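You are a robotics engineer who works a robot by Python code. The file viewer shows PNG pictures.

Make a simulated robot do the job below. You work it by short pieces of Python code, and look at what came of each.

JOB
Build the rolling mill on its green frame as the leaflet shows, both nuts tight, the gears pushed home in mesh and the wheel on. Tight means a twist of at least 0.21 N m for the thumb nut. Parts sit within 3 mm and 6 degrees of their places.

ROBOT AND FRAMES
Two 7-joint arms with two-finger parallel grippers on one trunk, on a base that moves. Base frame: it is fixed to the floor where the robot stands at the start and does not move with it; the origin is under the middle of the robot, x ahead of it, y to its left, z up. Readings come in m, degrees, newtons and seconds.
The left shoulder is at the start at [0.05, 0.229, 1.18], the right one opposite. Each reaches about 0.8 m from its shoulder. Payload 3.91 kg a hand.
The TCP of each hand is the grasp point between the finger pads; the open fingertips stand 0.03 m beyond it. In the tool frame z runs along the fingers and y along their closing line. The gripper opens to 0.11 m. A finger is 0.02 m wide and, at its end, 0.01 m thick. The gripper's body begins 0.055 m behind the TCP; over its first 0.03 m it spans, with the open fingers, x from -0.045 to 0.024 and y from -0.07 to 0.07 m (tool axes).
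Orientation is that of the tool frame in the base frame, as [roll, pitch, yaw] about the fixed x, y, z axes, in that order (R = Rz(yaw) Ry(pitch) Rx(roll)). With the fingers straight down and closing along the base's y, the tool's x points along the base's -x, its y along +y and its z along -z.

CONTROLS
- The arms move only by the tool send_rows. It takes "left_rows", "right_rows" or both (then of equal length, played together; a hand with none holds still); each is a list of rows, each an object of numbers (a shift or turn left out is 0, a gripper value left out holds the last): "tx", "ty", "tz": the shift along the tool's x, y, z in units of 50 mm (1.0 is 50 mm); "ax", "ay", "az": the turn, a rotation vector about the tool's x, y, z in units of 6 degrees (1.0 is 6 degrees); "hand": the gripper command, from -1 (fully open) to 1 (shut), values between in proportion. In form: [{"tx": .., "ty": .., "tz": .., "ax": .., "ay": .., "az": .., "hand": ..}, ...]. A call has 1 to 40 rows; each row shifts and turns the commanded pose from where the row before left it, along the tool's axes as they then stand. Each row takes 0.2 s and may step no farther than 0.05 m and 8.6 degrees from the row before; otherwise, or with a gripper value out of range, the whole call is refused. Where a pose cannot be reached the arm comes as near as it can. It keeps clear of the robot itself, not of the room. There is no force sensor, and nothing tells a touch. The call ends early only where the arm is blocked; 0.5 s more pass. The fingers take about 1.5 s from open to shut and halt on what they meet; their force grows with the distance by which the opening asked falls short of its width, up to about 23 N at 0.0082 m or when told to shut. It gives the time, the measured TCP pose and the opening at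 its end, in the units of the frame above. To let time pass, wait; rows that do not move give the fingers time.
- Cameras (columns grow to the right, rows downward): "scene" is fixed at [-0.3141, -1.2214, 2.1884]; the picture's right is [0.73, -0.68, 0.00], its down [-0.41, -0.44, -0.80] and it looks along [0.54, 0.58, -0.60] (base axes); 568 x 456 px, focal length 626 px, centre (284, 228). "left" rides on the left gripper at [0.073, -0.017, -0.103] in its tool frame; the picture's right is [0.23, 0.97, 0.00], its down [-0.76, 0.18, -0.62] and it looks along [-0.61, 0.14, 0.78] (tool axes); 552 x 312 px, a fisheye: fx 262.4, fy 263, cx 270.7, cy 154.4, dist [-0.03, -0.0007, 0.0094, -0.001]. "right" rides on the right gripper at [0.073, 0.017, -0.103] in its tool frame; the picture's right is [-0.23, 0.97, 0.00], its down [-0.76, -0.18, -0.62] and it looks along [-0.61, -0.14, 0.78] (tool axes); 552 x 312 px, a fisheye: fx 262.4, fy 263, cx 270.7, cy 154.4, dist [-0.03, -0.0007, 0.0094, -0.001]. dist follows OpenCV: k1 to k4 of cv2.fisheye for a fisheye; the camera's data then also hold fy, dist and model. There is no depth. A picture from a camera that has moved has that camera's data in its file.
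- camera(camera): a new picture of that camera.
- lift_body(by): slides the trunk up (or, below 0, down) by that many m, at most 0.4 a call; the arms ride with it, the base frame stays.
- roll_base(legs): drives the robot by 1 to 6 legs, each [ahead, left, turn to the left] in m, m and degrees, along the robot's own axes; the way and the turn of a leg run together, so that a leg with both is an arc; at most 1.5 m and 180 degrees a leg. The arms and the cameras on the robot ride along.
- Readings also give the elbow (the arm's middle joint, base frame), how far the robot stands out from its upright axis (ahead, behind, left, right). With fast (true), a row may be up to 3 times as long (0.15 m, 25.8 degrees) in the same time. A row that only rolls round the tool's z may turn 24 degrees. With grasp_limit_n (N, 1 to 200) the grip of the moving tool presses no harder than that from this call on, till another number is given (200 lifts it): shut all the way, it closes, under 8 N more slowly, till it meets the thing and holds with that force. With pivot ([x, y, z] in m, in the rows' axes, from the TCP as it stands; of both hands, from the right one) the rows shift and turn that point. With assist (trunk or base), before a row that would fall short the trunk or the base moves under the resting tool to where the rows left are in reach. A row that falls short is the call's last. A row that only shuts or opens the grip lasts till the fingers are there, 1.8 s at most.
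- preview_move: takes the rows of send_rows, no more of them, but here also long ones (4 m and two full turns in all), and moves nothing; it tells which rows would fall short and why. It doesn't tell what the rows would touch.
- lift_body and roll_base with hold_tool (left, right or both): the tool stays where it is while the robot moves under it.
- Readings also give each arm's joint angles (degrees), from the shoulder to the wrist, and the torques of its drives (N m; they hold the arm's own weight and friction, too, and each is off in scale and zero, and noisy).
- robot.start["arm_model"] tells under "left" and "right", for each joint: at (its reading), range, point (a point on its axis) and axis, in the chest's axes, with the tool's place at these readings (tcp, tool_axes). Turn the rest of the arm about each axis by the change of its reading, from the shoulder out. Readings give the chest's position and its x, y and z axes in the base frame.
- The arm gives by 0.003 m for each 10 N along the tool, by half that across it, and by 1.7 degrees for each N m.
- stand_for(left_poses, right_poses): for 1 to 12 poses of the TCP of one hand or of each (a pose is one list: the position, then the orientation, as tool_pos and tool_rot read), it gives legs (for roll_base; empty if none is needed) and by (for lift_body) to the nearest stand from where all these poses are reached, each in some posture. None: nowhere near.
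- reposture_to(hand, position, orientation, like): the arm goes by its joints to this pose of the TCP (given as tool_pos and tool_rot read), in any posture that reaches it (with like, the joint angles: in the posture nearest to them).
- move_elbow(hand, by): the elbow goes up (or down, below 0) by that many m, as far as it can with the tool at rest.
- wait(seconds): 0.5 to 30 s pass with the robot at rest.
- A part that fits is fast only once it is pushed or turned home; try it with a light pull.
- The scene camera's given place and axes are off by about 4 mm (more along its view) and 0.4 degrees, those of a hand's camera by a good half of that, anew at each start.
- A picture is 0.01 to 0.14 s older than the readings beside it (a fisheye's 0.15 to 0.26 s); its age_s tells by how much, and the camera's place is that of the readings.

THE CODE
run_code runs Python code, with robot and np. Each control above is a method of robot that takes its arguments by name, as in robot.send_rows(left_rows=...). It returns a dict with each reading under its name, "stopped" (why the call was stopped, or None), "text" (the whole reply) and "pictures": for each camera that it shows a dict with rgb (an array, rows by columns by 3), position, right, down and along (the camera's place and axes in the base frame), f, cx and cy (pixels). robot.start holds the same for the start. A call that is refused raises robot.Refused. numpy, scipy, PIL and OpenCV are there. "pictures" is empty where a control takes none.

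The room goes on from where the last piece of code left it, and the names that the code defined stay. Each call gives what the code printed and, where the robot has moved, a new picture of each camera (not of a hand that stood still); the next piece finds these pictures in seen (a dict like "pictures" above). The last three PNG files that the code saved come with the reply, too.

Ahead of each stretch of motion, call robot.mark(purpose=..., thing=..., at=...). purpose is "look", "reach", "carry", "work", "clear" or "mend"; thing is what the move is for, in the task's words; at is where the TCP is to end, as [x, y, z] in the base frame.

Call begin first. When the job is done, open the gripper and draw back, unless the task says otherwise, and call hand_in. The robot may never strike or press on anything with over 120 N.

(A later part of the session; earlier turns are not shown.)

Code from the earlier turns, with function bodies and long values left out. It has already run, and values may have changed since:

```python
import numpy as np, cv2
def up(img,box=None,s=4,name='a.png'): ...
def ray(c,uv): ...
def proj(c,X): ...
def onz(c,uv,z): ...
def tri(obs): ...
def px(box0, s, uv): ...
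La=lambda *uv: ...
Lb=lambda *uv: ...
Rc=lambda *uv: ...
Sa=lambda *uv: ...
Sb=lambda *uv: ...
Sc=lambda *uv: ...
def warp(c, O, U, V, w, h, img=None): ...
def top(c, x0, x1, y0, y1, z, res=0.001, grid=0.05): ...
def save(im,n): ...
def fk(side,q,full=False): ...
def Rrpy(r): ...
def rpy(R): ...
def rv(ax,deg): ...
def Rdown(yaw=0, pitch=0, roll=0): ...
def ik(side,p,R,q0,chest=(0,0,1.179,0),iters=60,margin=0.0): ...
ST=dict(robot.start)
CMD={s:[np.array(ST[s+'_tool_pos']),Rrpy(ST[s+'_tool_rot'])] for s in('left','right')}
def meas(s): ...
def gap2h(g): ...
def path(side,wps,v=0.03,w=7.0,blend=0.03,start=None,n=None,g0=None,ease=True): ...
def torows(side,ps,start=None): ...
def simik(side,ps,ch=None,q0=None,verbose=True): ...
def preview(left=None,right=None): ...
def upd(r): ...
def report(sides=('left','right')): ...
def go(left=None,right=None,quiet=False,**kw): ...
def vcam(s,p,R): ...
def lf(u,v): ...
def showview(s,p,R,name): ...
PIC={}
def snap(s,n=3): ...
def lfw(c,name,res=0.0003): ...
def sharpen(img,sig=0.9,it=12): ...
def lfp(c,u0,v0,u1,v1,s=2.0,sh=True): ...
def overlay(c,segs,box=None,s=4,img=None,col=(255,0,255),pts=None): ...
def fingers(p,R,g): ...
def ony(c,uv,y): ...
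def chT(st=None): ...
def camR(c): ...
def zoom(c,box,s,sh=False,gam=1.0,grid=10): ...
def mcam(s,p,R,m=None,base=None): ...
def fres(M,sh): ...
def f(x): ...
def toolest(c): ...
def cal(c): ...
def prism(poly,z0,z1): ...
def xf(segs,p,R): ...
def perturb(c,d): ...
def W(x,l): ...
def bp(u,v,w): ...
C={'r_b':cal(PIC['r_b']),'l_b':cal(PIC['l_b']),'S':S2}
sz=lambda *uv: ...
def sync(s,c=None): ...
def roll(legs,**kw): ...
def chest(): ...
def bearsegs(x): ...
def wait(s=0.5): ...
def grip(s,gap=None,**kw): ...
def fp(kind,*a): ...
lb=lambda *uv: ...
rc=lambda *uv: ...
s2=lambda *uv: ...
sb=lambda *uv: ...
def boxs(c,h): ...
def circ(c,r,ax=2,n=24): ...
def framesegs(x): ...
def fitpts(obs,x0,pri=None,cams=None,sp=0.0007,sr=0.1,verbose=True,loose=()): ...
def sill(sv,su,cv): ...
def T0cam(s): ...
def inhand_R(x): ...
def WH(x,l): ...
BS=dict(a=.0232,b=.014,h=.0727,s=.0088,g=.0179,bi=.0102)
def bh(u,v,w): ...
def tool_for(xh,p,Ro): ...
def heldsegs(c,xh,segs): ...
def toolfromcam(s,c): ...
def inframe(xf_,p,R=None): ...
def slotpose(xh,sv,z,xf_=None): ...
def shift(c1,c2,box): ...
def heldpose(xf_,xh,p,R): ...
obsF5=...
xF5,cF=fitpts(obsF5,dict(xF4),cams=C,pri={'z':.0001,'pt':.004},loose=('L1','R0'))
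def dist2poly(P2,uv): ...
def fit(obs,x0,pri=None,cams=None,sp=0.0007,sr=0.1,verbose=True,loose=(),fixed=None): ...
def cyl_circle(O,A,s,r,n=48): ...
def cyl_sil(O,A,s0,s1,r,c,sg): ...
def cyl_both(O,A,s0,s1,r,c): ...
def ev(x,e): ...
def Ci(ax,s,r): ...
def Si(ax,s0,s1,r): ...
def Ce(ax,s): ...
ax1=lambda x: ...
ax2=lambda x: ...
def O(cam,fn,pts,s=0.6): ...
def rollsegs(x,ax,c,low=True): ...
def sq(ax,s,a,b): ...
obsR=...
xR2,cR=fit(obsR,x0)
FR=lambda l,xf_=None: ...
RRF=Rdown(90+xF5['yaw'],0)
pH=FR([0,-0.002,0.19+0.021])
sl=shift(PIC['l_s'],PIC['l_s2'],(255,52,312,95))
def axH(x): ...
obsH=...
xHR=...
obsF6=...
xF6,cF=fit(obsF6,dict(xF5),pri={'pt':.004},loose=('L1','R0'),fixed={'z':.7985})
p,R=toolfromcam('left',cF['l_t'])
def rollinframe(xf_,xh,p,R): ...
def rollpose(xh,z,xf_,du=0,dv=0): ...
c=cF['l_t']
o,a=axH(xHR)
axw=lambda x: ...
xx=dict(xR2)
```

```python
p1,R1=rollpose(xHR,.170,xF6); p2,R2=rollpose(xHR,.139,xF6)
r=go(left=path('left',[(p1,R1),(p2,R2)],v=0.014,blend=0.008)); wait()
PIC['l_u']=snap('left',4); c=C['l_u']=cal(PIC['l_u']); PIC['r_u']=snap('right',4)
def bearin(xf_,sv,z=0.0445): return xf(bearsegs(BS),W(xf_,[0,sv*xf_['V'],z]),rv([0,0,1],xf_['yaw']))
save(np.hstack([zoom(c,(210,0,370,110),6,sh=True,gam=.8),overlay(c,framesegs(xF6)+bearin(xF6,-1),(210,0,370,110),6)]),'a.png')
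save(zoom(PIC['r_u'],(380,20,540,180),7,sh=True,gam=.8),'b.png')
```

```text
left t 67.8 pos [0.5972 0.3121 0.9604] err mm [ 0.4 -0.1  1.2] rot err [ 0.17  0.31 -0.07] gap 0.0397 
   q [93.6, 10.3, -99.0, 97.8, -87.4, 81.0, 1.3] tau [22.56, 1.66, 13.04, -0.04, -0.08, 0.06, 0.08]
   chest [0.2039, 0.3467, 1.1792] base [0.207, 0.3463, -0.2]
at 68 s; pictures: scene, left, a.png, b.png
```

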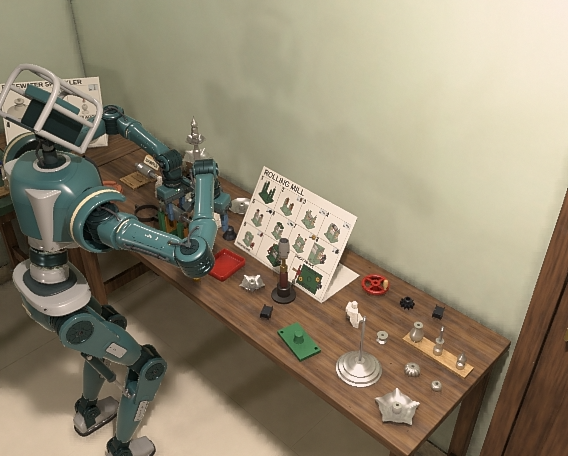

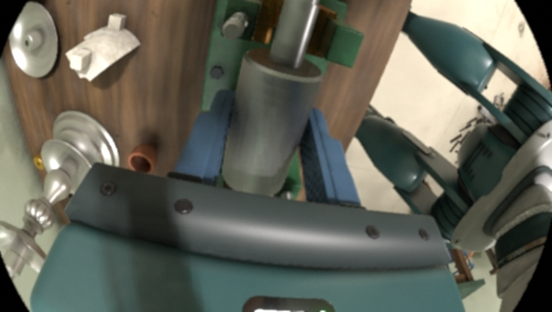

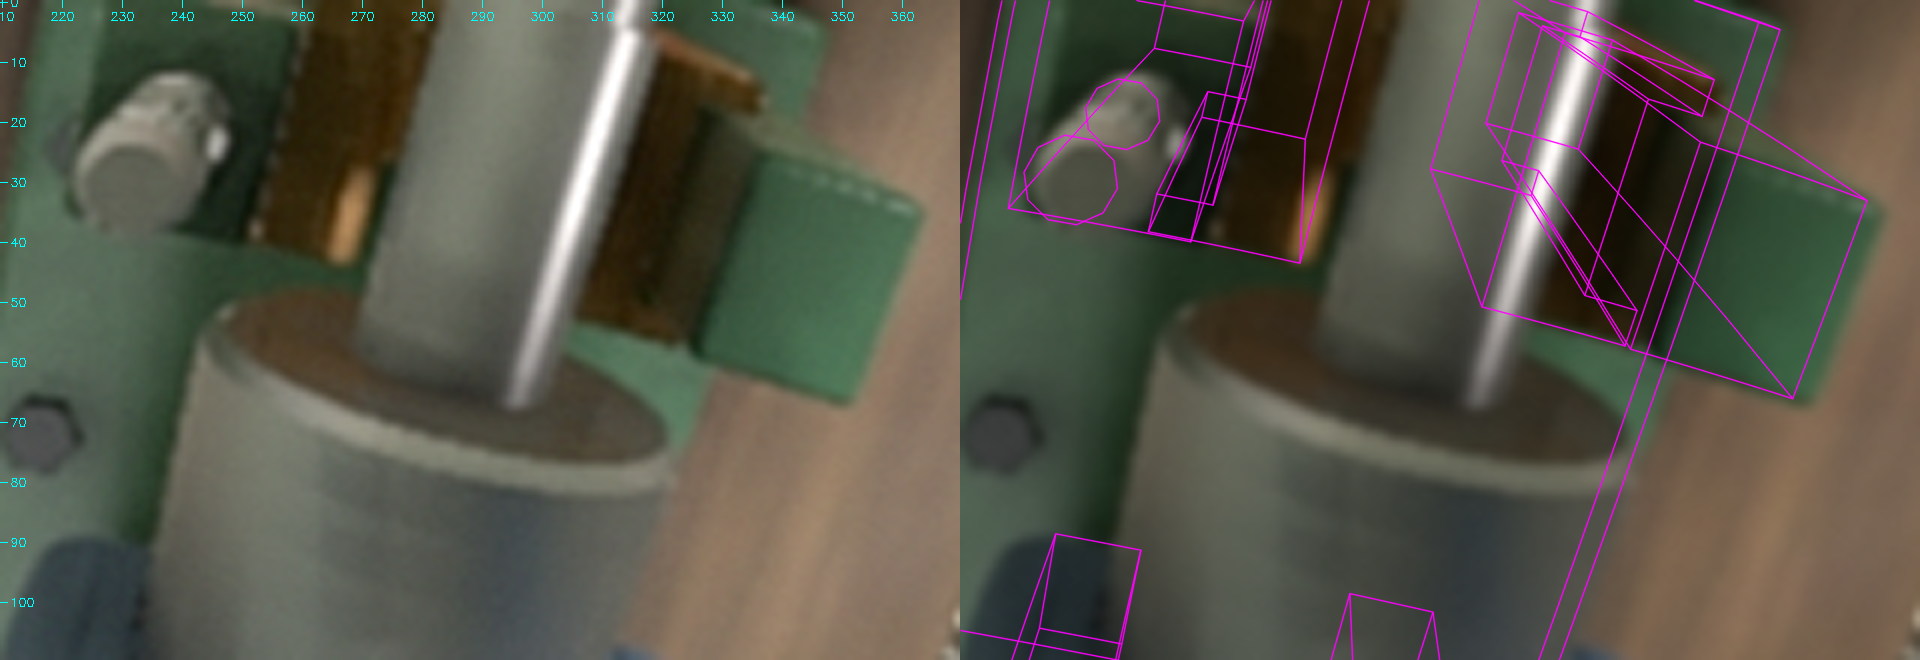

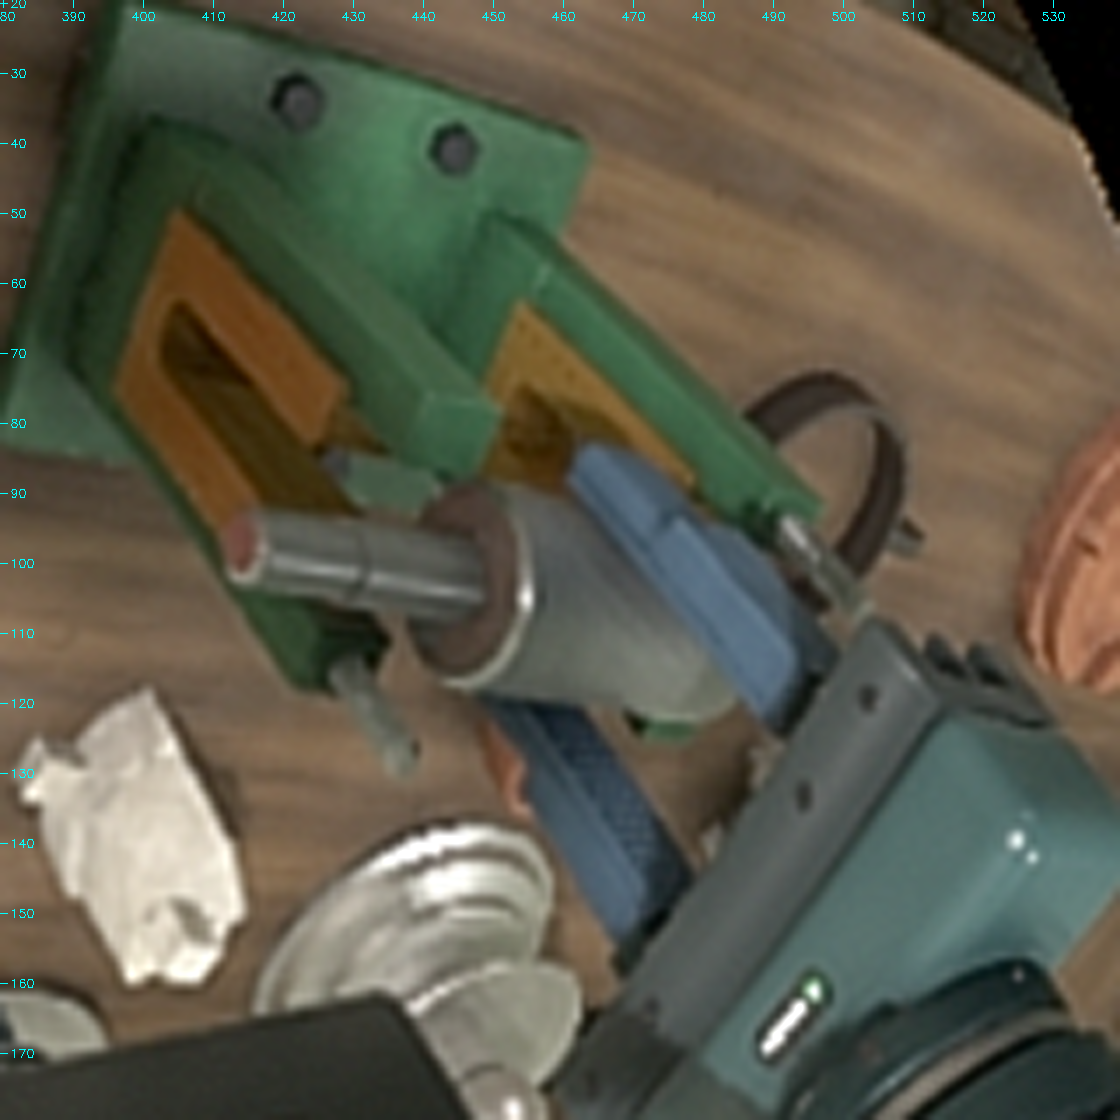

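```python
obsF7=obsF6+[('l_u',fp('post',-1,-1,-1,-1),(364.2,34.8)),('l_u',fp('post',-1,-1,1,-1),(336.3,24.8)),('l_u',fp('post',-1,-1,-1,1),(351.5,67.6)),('l_u',fp('post',-1,-1,1,1),(324.3,59),1),
('l_u',fp('post',1,-1,-1,1),(250.5,40.5),1),('l_u',fp('stud',1),(231.2,31)),('l_u',fp('plate',-1,-1),(348,5),1.5)]
xF7,cF=fit(obsF7,dict(xF6),pri={'pt':.004},loose=('L1','R0'),fixed={'z':.7985})
p,R=toolfromcam('left',cF['l_u']); rollinframe(xF7,xHR,p,R); CMD['left']=[p,R]
c=cF['l_u']
print('bearing inner edge',[ (inframe(xF7,onz(c,uv,.7985+.1172))*1000).round(1) for uv in[(255,41.7),(266,44),(307,53.8),(322,57.5),(337,14)]])
# slot bottom from the side view
cp=cal(PIC['l_p']); X=[inframe(xF7,cp['position']),rv([0,0,1],xF7['yaw']).T@ray(cp,(141.5,89))]; t=(-.0389-X[0][1])/X[1][1]; print('slot bottom',X[0]+t*X[1])
p1,R1=rollpose(xHR,.136,xF7); p2,R2=rollpose(xHR,.108,xF7)
r=go(left=path('left',[(p1,R1),(p2,R2)],v=0.005,blend=0.002)); PIC['l_v']=snap('left',2)
rollinframe(xF7,xHR,*toolest(PIC['l_v']))
save(np.hstack([zoom(PIC['l_u'],(210,0,370,200),5,gam=.8),zoom(PIC['l_v'],(210,0,370,200),5,gam=.8)]),'a.png')
```

```text
x 0.5959±0.0004, y 0.3149±0.0004, yaw 3.4586±0.0824, pa 0.0587±0.0005, pb 0.0729±0.0005, pt 0.0138±0.0014, U 0.0262±0.0001, V 0.0527±0.0002, pu 0.0076±0.0001, pv 0.0095±0.0001, H 0.1368±0.0008, Hs 0.1650±0.0007, hs 0.0457±0.0014
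res rms 0.54 big []
   [('L1', [1.0, 0.9, 0.2], [0.07, -0.01, -0.17]), ('R0', [3.1, 3.2, 0.4], [0.05, -0.05, -0.04]), ('S', [-0.3, 0.6, 0.8], [0.19, -0.08, 0.15]), ('l_m', [-0.2, -0.1, 0.4], [-0.02, 0.02, -0.02]), ('l_n', [0.4, -0.4, 0.2], [-0.03, -0.05, -0.01]), ('l_t', [-0.4, -0.4, 0.7], [-0.02, 0.03, -0.01]), ('l_u', [0.8, 0.1, -0.5], [0.01, -0.05, -0.0]), ('r_h', [-0.3, 0.0, -0.5], [-0.05, 0.07, 0.04]), ('r_i', [-0.3, 0.6, -0.7], [0.02, -0.01, 0.03])]
roll centre mm [  0.8   0.5 139.5] yaw off -0.02 left end up deg 0.19
bearing inner edge [array([ 16.5, -38.4, 117.2]), array([ 10.3, -38.4, 117.2]), array([-13.6, -38.6, 117.2]), array([-22.6, -38.9, 117.2]), array([-22.8, -66.4, 117.2])]
slot bottom [ 0.00171686 -0.0389      0.05507463]
left t 70.4 pos [0.5954 0.3118 0.9279] err mm [-0.9 -0.3 -0.3] rot err [ 0.22 -0.39 -0.16] gap 0.0397 
   q [90.8, 9.7, -101.7, 97.5, -91.2, 78.3, 2.1] tau [22.35, 0.86, 12.58, 0.17, -0.1, 0.09, 0.1]
   chest [0.2038, 0.3467, 1.1792] base [0.207, 0.3463, -0.2]
roll centre mm [ -0.9  -0.4 106.9] yaw off -0.11 left end up deg 0.22
at 70 s; pictures: scene, left, a.png
```

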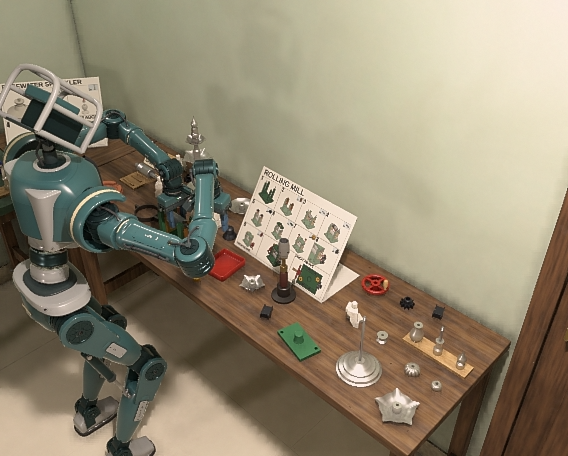

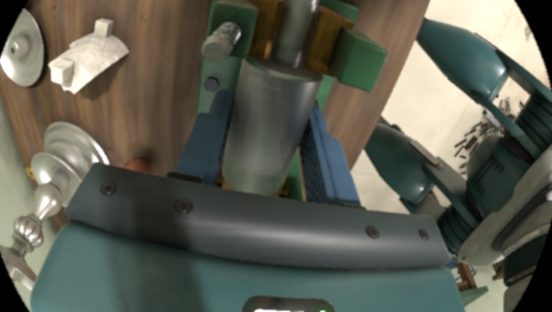

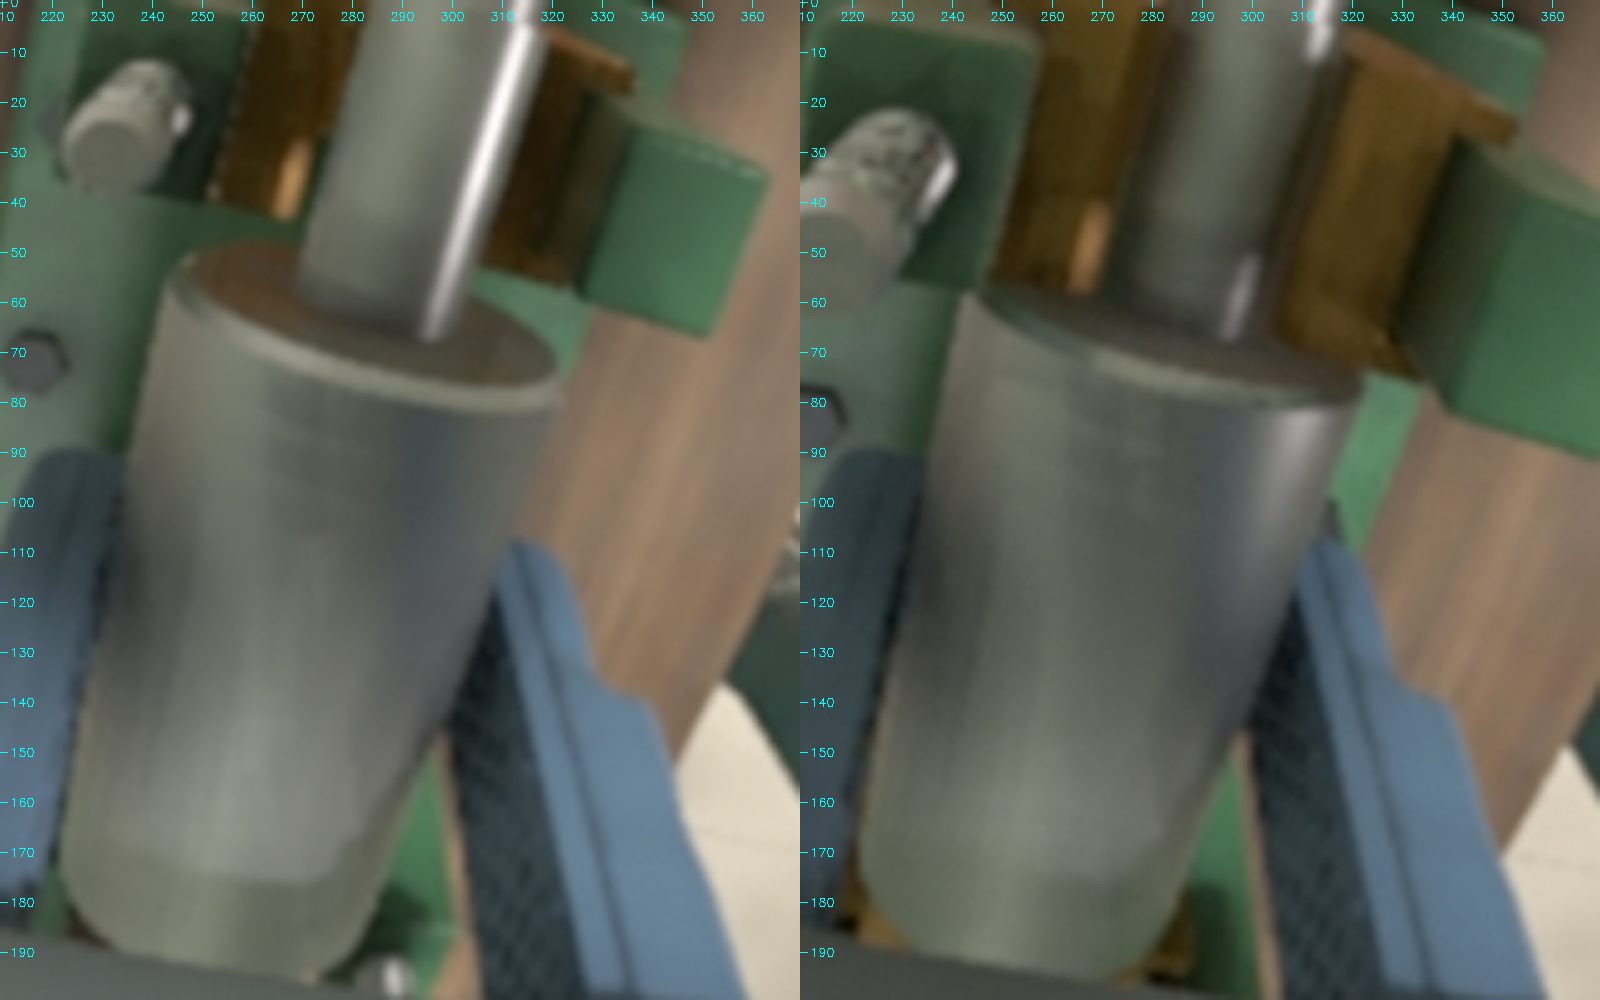

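```python
p3,R3=rollpose(xHR,.069,xF7); p4,R4=rollpose(xHR,.0605,xF7)
ps=path('left',[(p3,R3)],v=0.010,ease=False); ps+=path('left',[(p4,R4)],start=ps[-1][:2],v=0.003,ease=False)
r=go(left=ps); wait(); PIC['l_w']=snap('left',3); PIC['r_w']=snap('right',4); report(('left',))
rollinframe(xF7,xHR,*toolest(PIC['l_w']))
c=C['r_w']=cal(PIC['r_w']); axF=lambda z:(lambda x:(FR([0,0,z],xF7),rv([0,0,1],xF7['yaw'])@np.array([0,1.,0])))
xx=dict(xR2); xx.update(rb=.02,rj=.008)
save(np.hstack([zoom(c,(375,20,505,150),7,sh=True,gam=.8),overlay(c,framesegs(xF7)+rollsegs(xx,axF(.063),c),(375,20,505,150),7)]),'b.png')
```

```text
left t 72.2 pos [0.5961 0.3132 0.8805] err mm [-0.2  1.1 -0.2] rot err [ 0.22 -0.39 -0.16] gap 0.0397 
   q [86.2, 8.7, -105.3, 95.1, -95.8, 74.4, 1.9] tau [22.09, 1.36, 11.94, 0.69, 0.01, 0.17, 0.04]
   chest [0.2037, 0.3467, 1.1792] base [0.207, 0.3463, -0.2]
left t 72.7 pos [0.5963 0.3135 0.8805] err mm [-0.   1.4 -0.2] rot err [ 0.22 -0.39 -0.16] gap 0.0397 
   q [86.2, 8.7, -105.3, 95.1, -95.8, 74.4, 1.9] tau [22.45, 1.7, 12.12, 1.18, -0.09, 0.18, 0.06]
   chest [0.2037, 0.3467, 1.1792] base [0.207, 0.3463, -0.2]
roll centre mm [-0.2  0.8 60.4] yaw off -0.15 left end up deg 0.19
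at 73 s; pictures: scene, left, b.png
```

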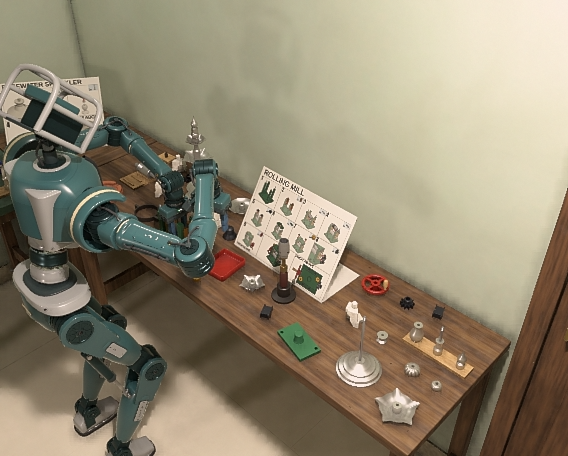

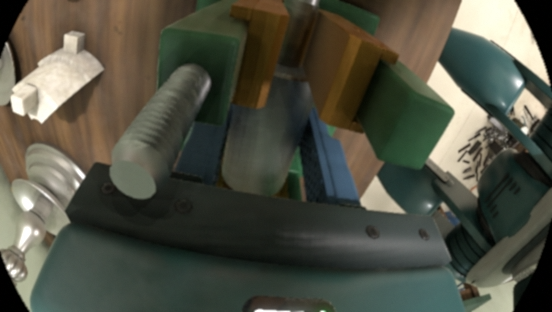

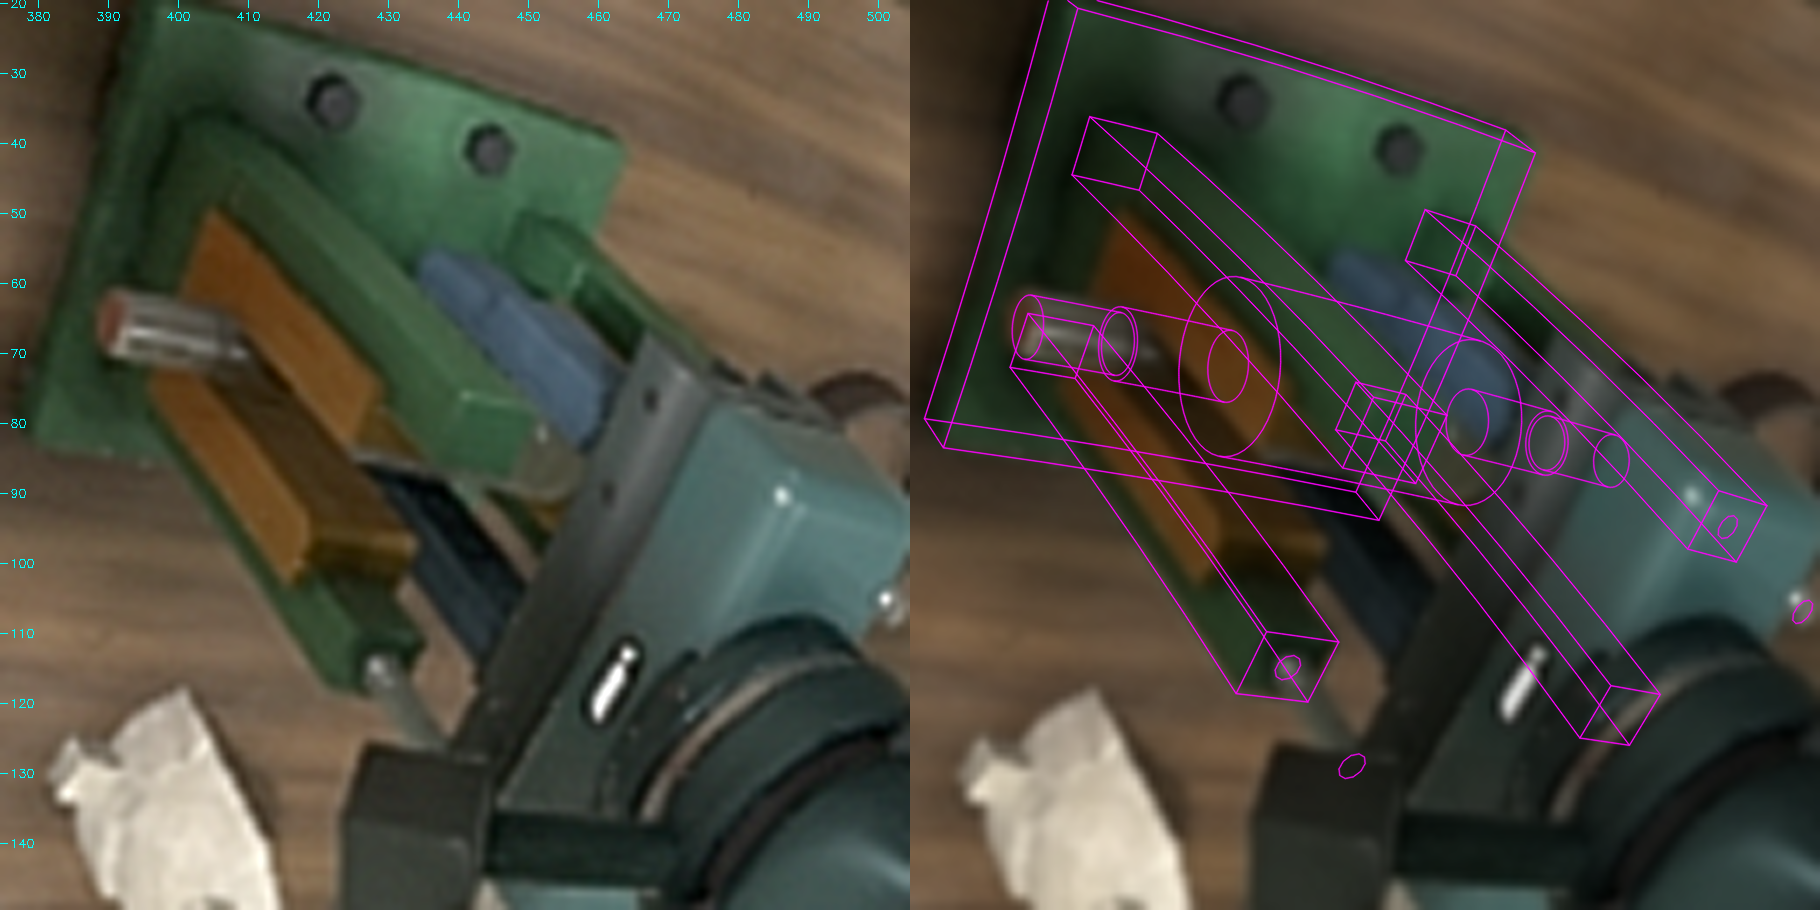

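```python
r=go(left=path('left',[(CMD['left'][0]+[0,-0.0005,-0.003],None)],n=3)); wait(); report(('left',)); PIC['l_x']=snap('left',3); rollinframe(xF7,xHR,*toolest(PIC['l_x']))
PIC['r_x']=snap('right',4); print(shift(PIC['r_w'],PIC['r_x'],(387,60,405,74)),shift(PIC['r_w'],PIC['r_x'],(432,54,452,70)))
c=C['r_w']; print('3mm ->',proj(c,FR([0,-.085,.057],xF7))-proj(c,FR([0,-.085,.06],xF7)))
```

```text
left t 73.3 pos [0.5962 0.3132 0.8805] err mm [-0.1  1.6  2.8] rot err [ 0.23 -0.49 -0.16] gap 0.0397 
   q [86.2, 8.6, -105.3, 95.1, -95.9, 74.5, 2.0] tau [18.08, -0.37, 10.04, 1.06, 0.01, -0.61, 0.12]
   chest [0.2035, 0.3469, 1.1793] base [0.207, 0.3464, -0.2]
left t 73.8 pos [0.5962 0.3131 0.8805] err mm [-0.1  1.5  2.8] rot err [ 0.23 -0.49 -0.16] gap 0.0397 
   q [86.2, 8.6, -105.3, 95.1, -95.9, 74.5, 2.1] tau [18.83, 0.2, 10.2, 1.42, 0.29, -0.59, 0.1]
   chest [0.2034, 0.347, 1.1792] base [0.207, 0.3464, -0.2]
roll centre mm [-0.4  1.  60.7] yaw off -0.08 left end up deg 0.26
(array([-0.68, -0.04]), 0.976) (array([-0.17,  0.07]), 0.981)
3mm -> [-0.80066949 -0.97608977]
at 74 s; pictures: scene
```

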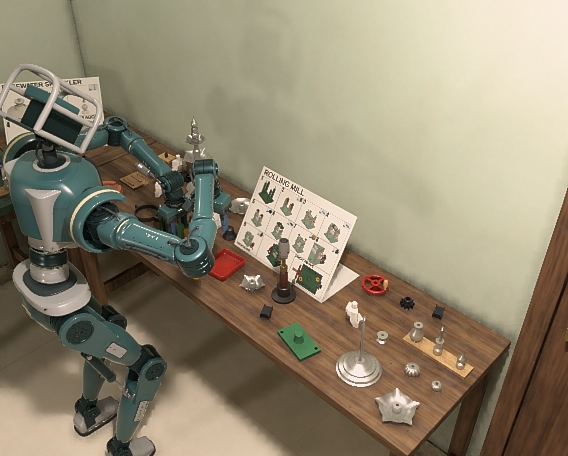

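```python
robot.mark(purpose='clear',thing='lower roll',at=(CMD['left'][0]+[0,0,0.13]).round(4).tolist())
pl=CMD['left'][0]+[0,0,0.003]
r=go(left=path('left',[(pl,None,0.050)],n=3),quiet=True); wait(); report(('left',))
PIC['r_y']=snap('right',4); PIC['l_y']=snap('left',3); print('roll end',shift(PIC['r_x'],PIC['r_y'],(387,60,405,74)))
sync('left',PIC['l_y']); pl=CMD['left'][0]
O2,A2=ax2(xR2); g2=O2-0.004*A2; g2[2]=0.8485; RR2=Rdown(90+3.0,0)
robot.mark(purpose='reach',thing='upper (grooved) roll',at=g2.round(4).tolist())
ps=path('left',[(pl+[0,0,0.14],None),([0.66,0.62,1.02],RR2,0.05),(g2+[0,0,0.085],RR2,0.05),(g2+[0,0,0.06],RR2,0.05)],v=0.035,blend=0.04)
simik('left',ps+path('left',[(g2,RR2)],start=ps[-1][:2])); pv=preview(left=ps)
r=go(left=ps); wait(); PIC['l_z']=snap('left',4); c=C['l_z']=cal(PIC['l_z']); PIC['r_z']=snap('right',4)
save(np.hstack([zoom(c,(150,0,330,190),5,sh=True),overlay(c,rollsegs(xR2,ax2,c,False),(150,0,330,190),5)]),'a.png')
c=C['r_z']=cal(PIC['r_z'])
save(np.hstack([zoom(c,(375,20,505,150),7,sh=True,gam=.8),overlay(c,rollsegs(xx,axF(.060),c),(375,20,505,150),7)]),'b.png')
```

```text
left t 75.3 pos [0.5963 0.312  0.8797] err mm [-0.   0.4 -1. ] rot err [-0.08 -0.41 -0.16] gap 0.0499 
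   q [86.0, 8.8, -105.2, 95.0, -95.8, 74.3, 1.7] tau [18.4, 0.86, 8.89, 0.65, 0.04, 0.12, 0.08]
   chest [0.2033, 0.3468, 1.1792] base [0.207, 0.3463, -0.2]
roll end (array([ 0.02, -0.12]), 0.989)
left ik end [  79.   48. -100.   54.  -85.   71.  -81.] worst 0.0 0.0 min margin 25.4
every row is in reach
left t 80.1 pos [0.7583 0.7807 0.9096] err mm [ 0.3 -0.5  1.1] rot err [ 0.2   0.01 -0.2 ] gap 0.0499 
   q [85.5, 51.2, -99.3, 59.3, -86.1, 77.7, -78.9] tau [19.75, 2.31, 7.54, 0.23, -0.06, -0.02, 0.11]
   chest [0.2035, 0.3459, 1.1828] base [0.207, 0.3464, -0.2]
at 81 s; pictures: scene, left, a.png, b.png
```

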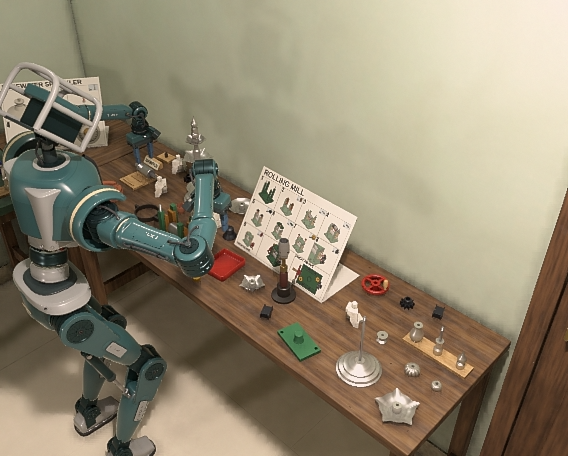

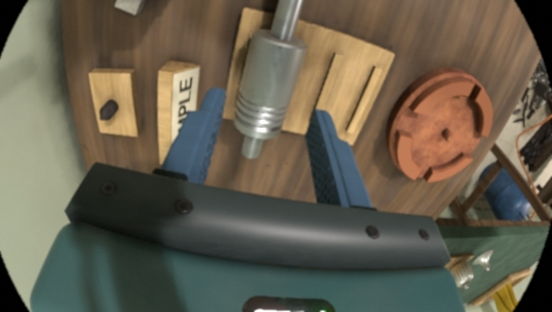

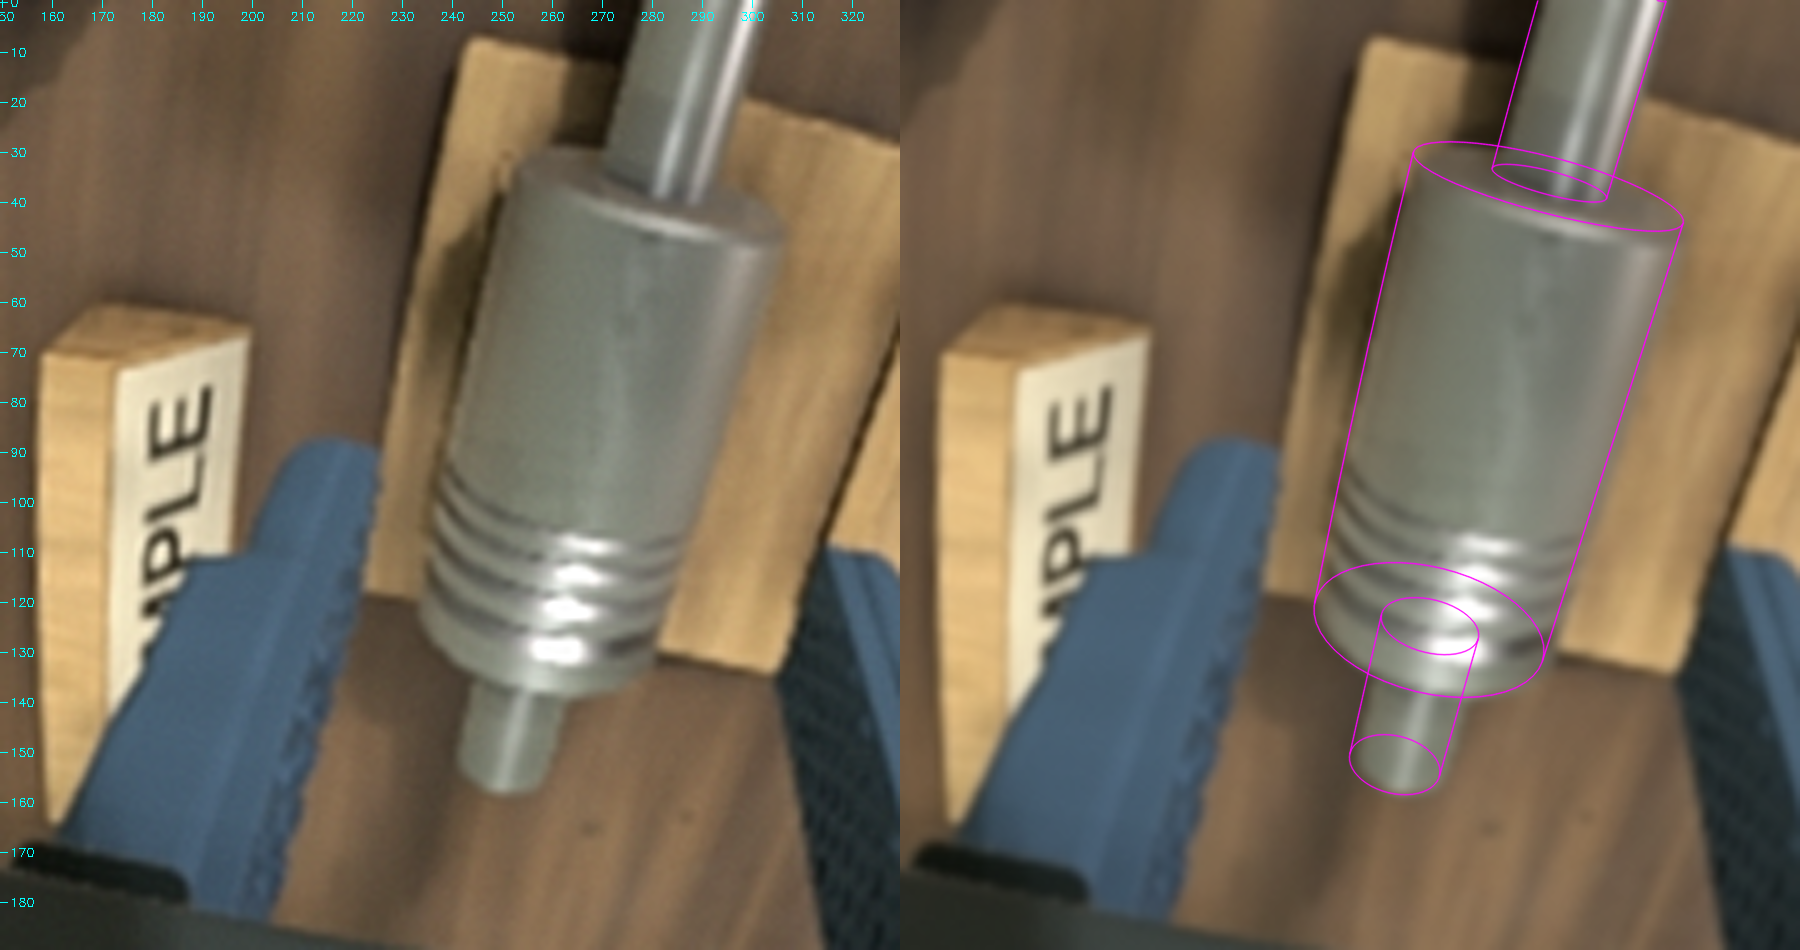

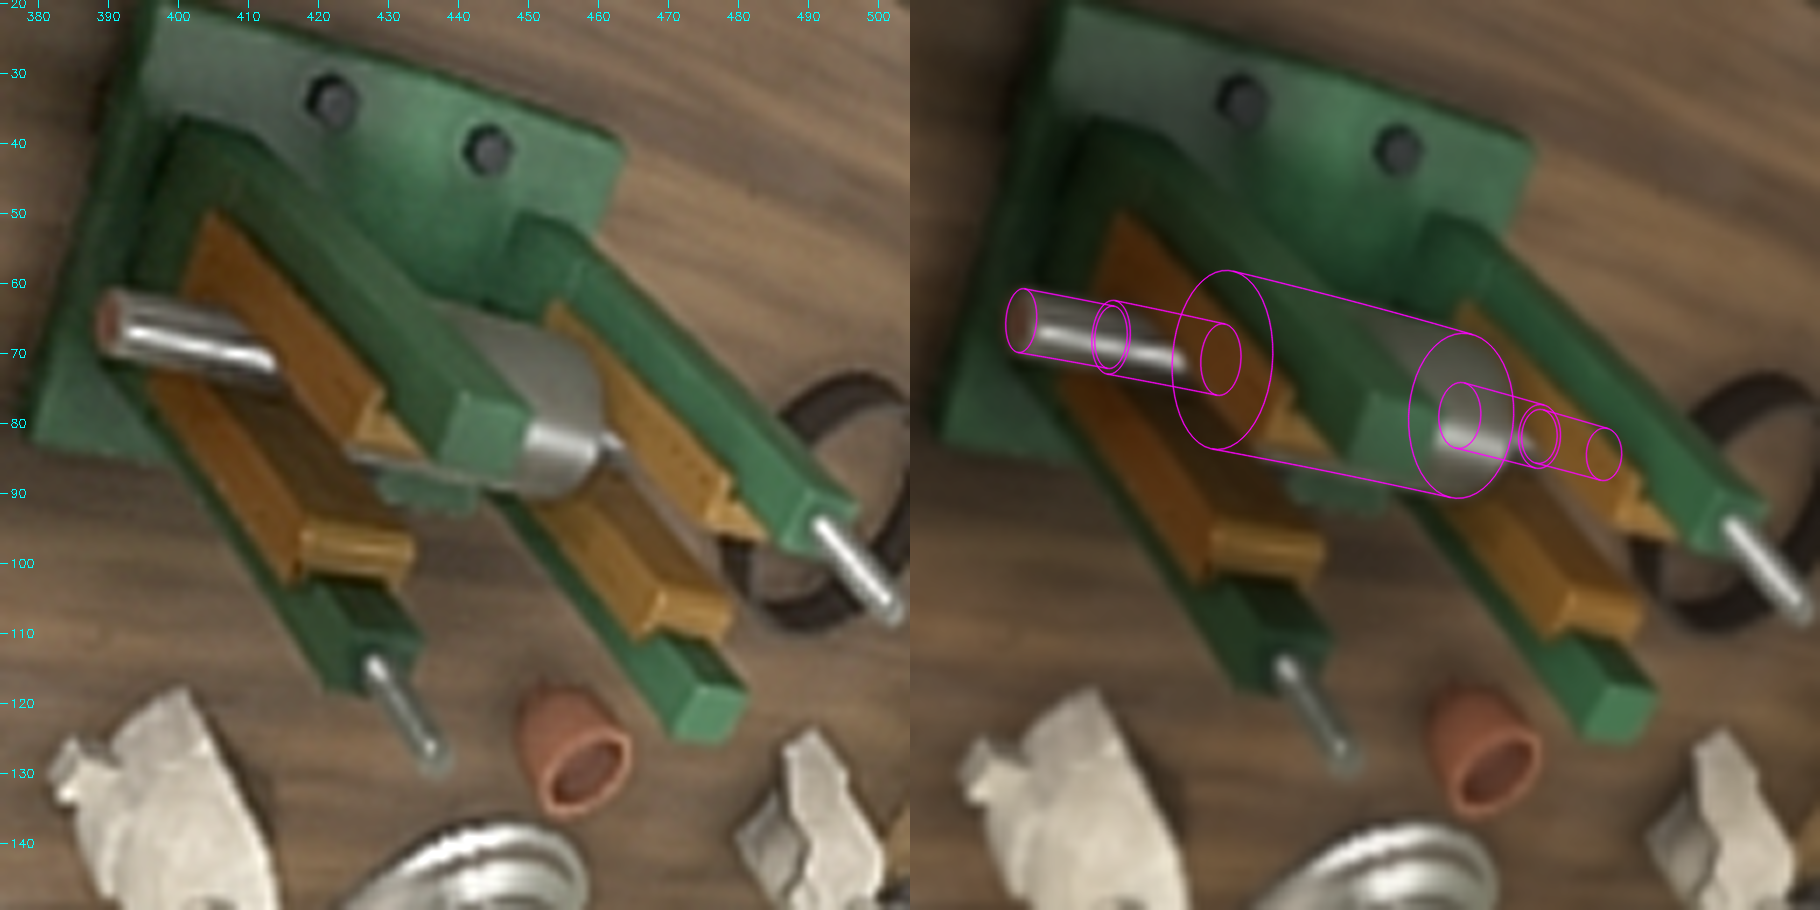

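```python
c=C['l_z']; print('sign foot',onz(c,(200,65.5),.7985).round(4),'sign top',onz(c,(173,73.5),.83).round(4))
obsR2=obsR+O('l_z',Si(ax2,'-Lb','Lb','rb'),[(251,40),(242,77),(234,118),(304.5,52),(294,86),(282,124)])+O('l_z',Ci(ax2,'-Lb','rb'),[(260,28.7),(300,38.3)])+O('l_z',Ci(ax2,'Lb','rb'),[(240,132),(260,138.5),(273,137)])+O('l_z',Ci(ax2,'Lj','rj'),[(250,158.5)])
x0=dict(xR2); x0.pop('Lj2')
xR3,cR=fit(obsR2,x0,fixed={'rb':.02,'rj':.008}); xR3['Lj2']=xR3['Lj']
CMD['left']=list(toolfromcam('left',cR['l_z']))
O2,A2=ax2(xR3); g2=O2-0.004*A2; g2[2]=0.8490; RR2=Rdown(90+0.5*(xR3['w2']+3.0),0); print(g2)
r=go(left=path('left',[(g2+[0,0,0.03],RR2,0.05),(g2,RR2,0.05)],v=0.018,blend=0.015),quiet=True)
r=grip('left'); PIC['l2_s']=snap('left',3)
```

```text
sign foot [0.8151 0.7947 0.7985] sign top [0.8295 0.7927 0.83  ]
x1 0.6894±0.0005, y1 0.7829±0.0006, z1 0.8248±0.0007, w1 2.5050±0.1456, x2 0.7583±0.0006, y2 0.7860±0.0006, w2 2.1933±0.3082, Lb 0.0383±0.0002, re 0.0068±0.0003, Lj 0.0689±0.0005, Le 0.0910±0.0008, Lw 0.0957±0.0007, hq 0.0056±0.0003
res rms 0.82 big [('l_h', (156, 87), np.float64(2.3)), ('l_i', (110, 126), np.float64(2.3)), ('l_h', (120, 85), np.float64(2.4))]
   [('l_h', [-0.1, 0.2, -0.2], [-0.04, 0.01, 0.07]), ('l_i', [-0.7, -0.2, 0.1], [-0.01, 0.02, -0.01]), ('l_m', [-0.8, 0.2, -0.2], [-0.02, 0.11, 0.14]), ('l_q', [0.8, 0.1, 0.3], [0.02, -0.06, -0.01]), ('l_z', [1.1, 0.0, 0.4], [0.01, -0.06, -0.03]), ('r_h', [-0.2, -0.2, -0.4], [-0.13, 0.05, 0.02])]
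[0.75842594 0.78202402 0.849     ]
left t 83.0 pos [0.7558 0.7827 0.8487] err mm [-2.6  0.7 -0.3] rot err [ 0.01 -0.2   0.3 ] gap 0.0398 
   q [78.4, 48.5, -99.1, 54.1, -85.7, 70.9, -81.4] tau [19.95, 3.28, 6.9, -0.01, 0.1, 0.06, 0.07]
   chest [0.2035, 0.3459, 1.1827] base [0.207, 0.3464, -0.2]
at 83 s; pictures: scene, left
```

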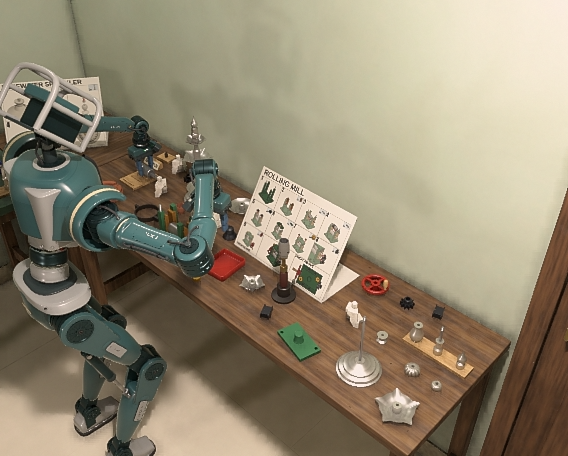

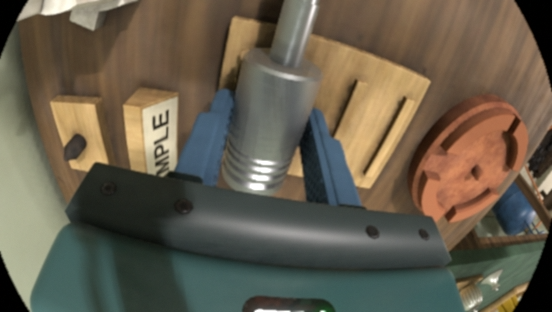

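```python
robot.mark(purpose='carry',thing='upper roll onto the lower roll',at=FR([0,-0.003,0.122],xF7).round(4).tolist())
sync('left',PIC['l2_s'])
pH,RH=rollpose(xHR,.162,xF7)
ps=path('left',[(CMD['left'][0]+[0,0,0.11],None),([0.65,0.62,1.03],RH),(pH+[0,0.0,0.045],RH),(pH,RH)],v=0.03,blend=0.04)
simik('left',ps); pv=preview(left=ps)
r=go(left=ps); wait(); PIC['l2_t']=snap('left',4); c=C['l2_t']=cal(PIC['l2_t'])
save(np.hstack([zoom(c,(210,0,360,200),6,sh=True,gam=.8),overlay(c,framesegs(xF7)+rollsegs(dict(xx,ch=.0015),lambda x:(c['T'][0]+c['T'][1]@axH(xHR)[0],c['T'][1]@axH(xHR)[1]),c,False),(210,0,360,200),6)]),'a.png')
```

```text
left ik end [ 95.  10. -97.  98. -86.  83.   1.] worst 0.0 0.0 min margin 24.3
every row is in reach
left t 88.5 pos [0.5967 0.314  0.9846] err mm [0.4 1.9 2.4] rot err [-0.24  0.48 -0.06] gap 0.0398 
   q [95.7, 10.9, -97.2, 98.4, -84.9, 82.6, 1.0] tau [22.25, 1.76, 12.8, -0.88, -0.06, 0.08, 0.0]
   chest [0.205, 0.3459, 1.1797] base [0.207, 0.3463, -0.2]
at 89 s; pictures: scene, left, a.png
```

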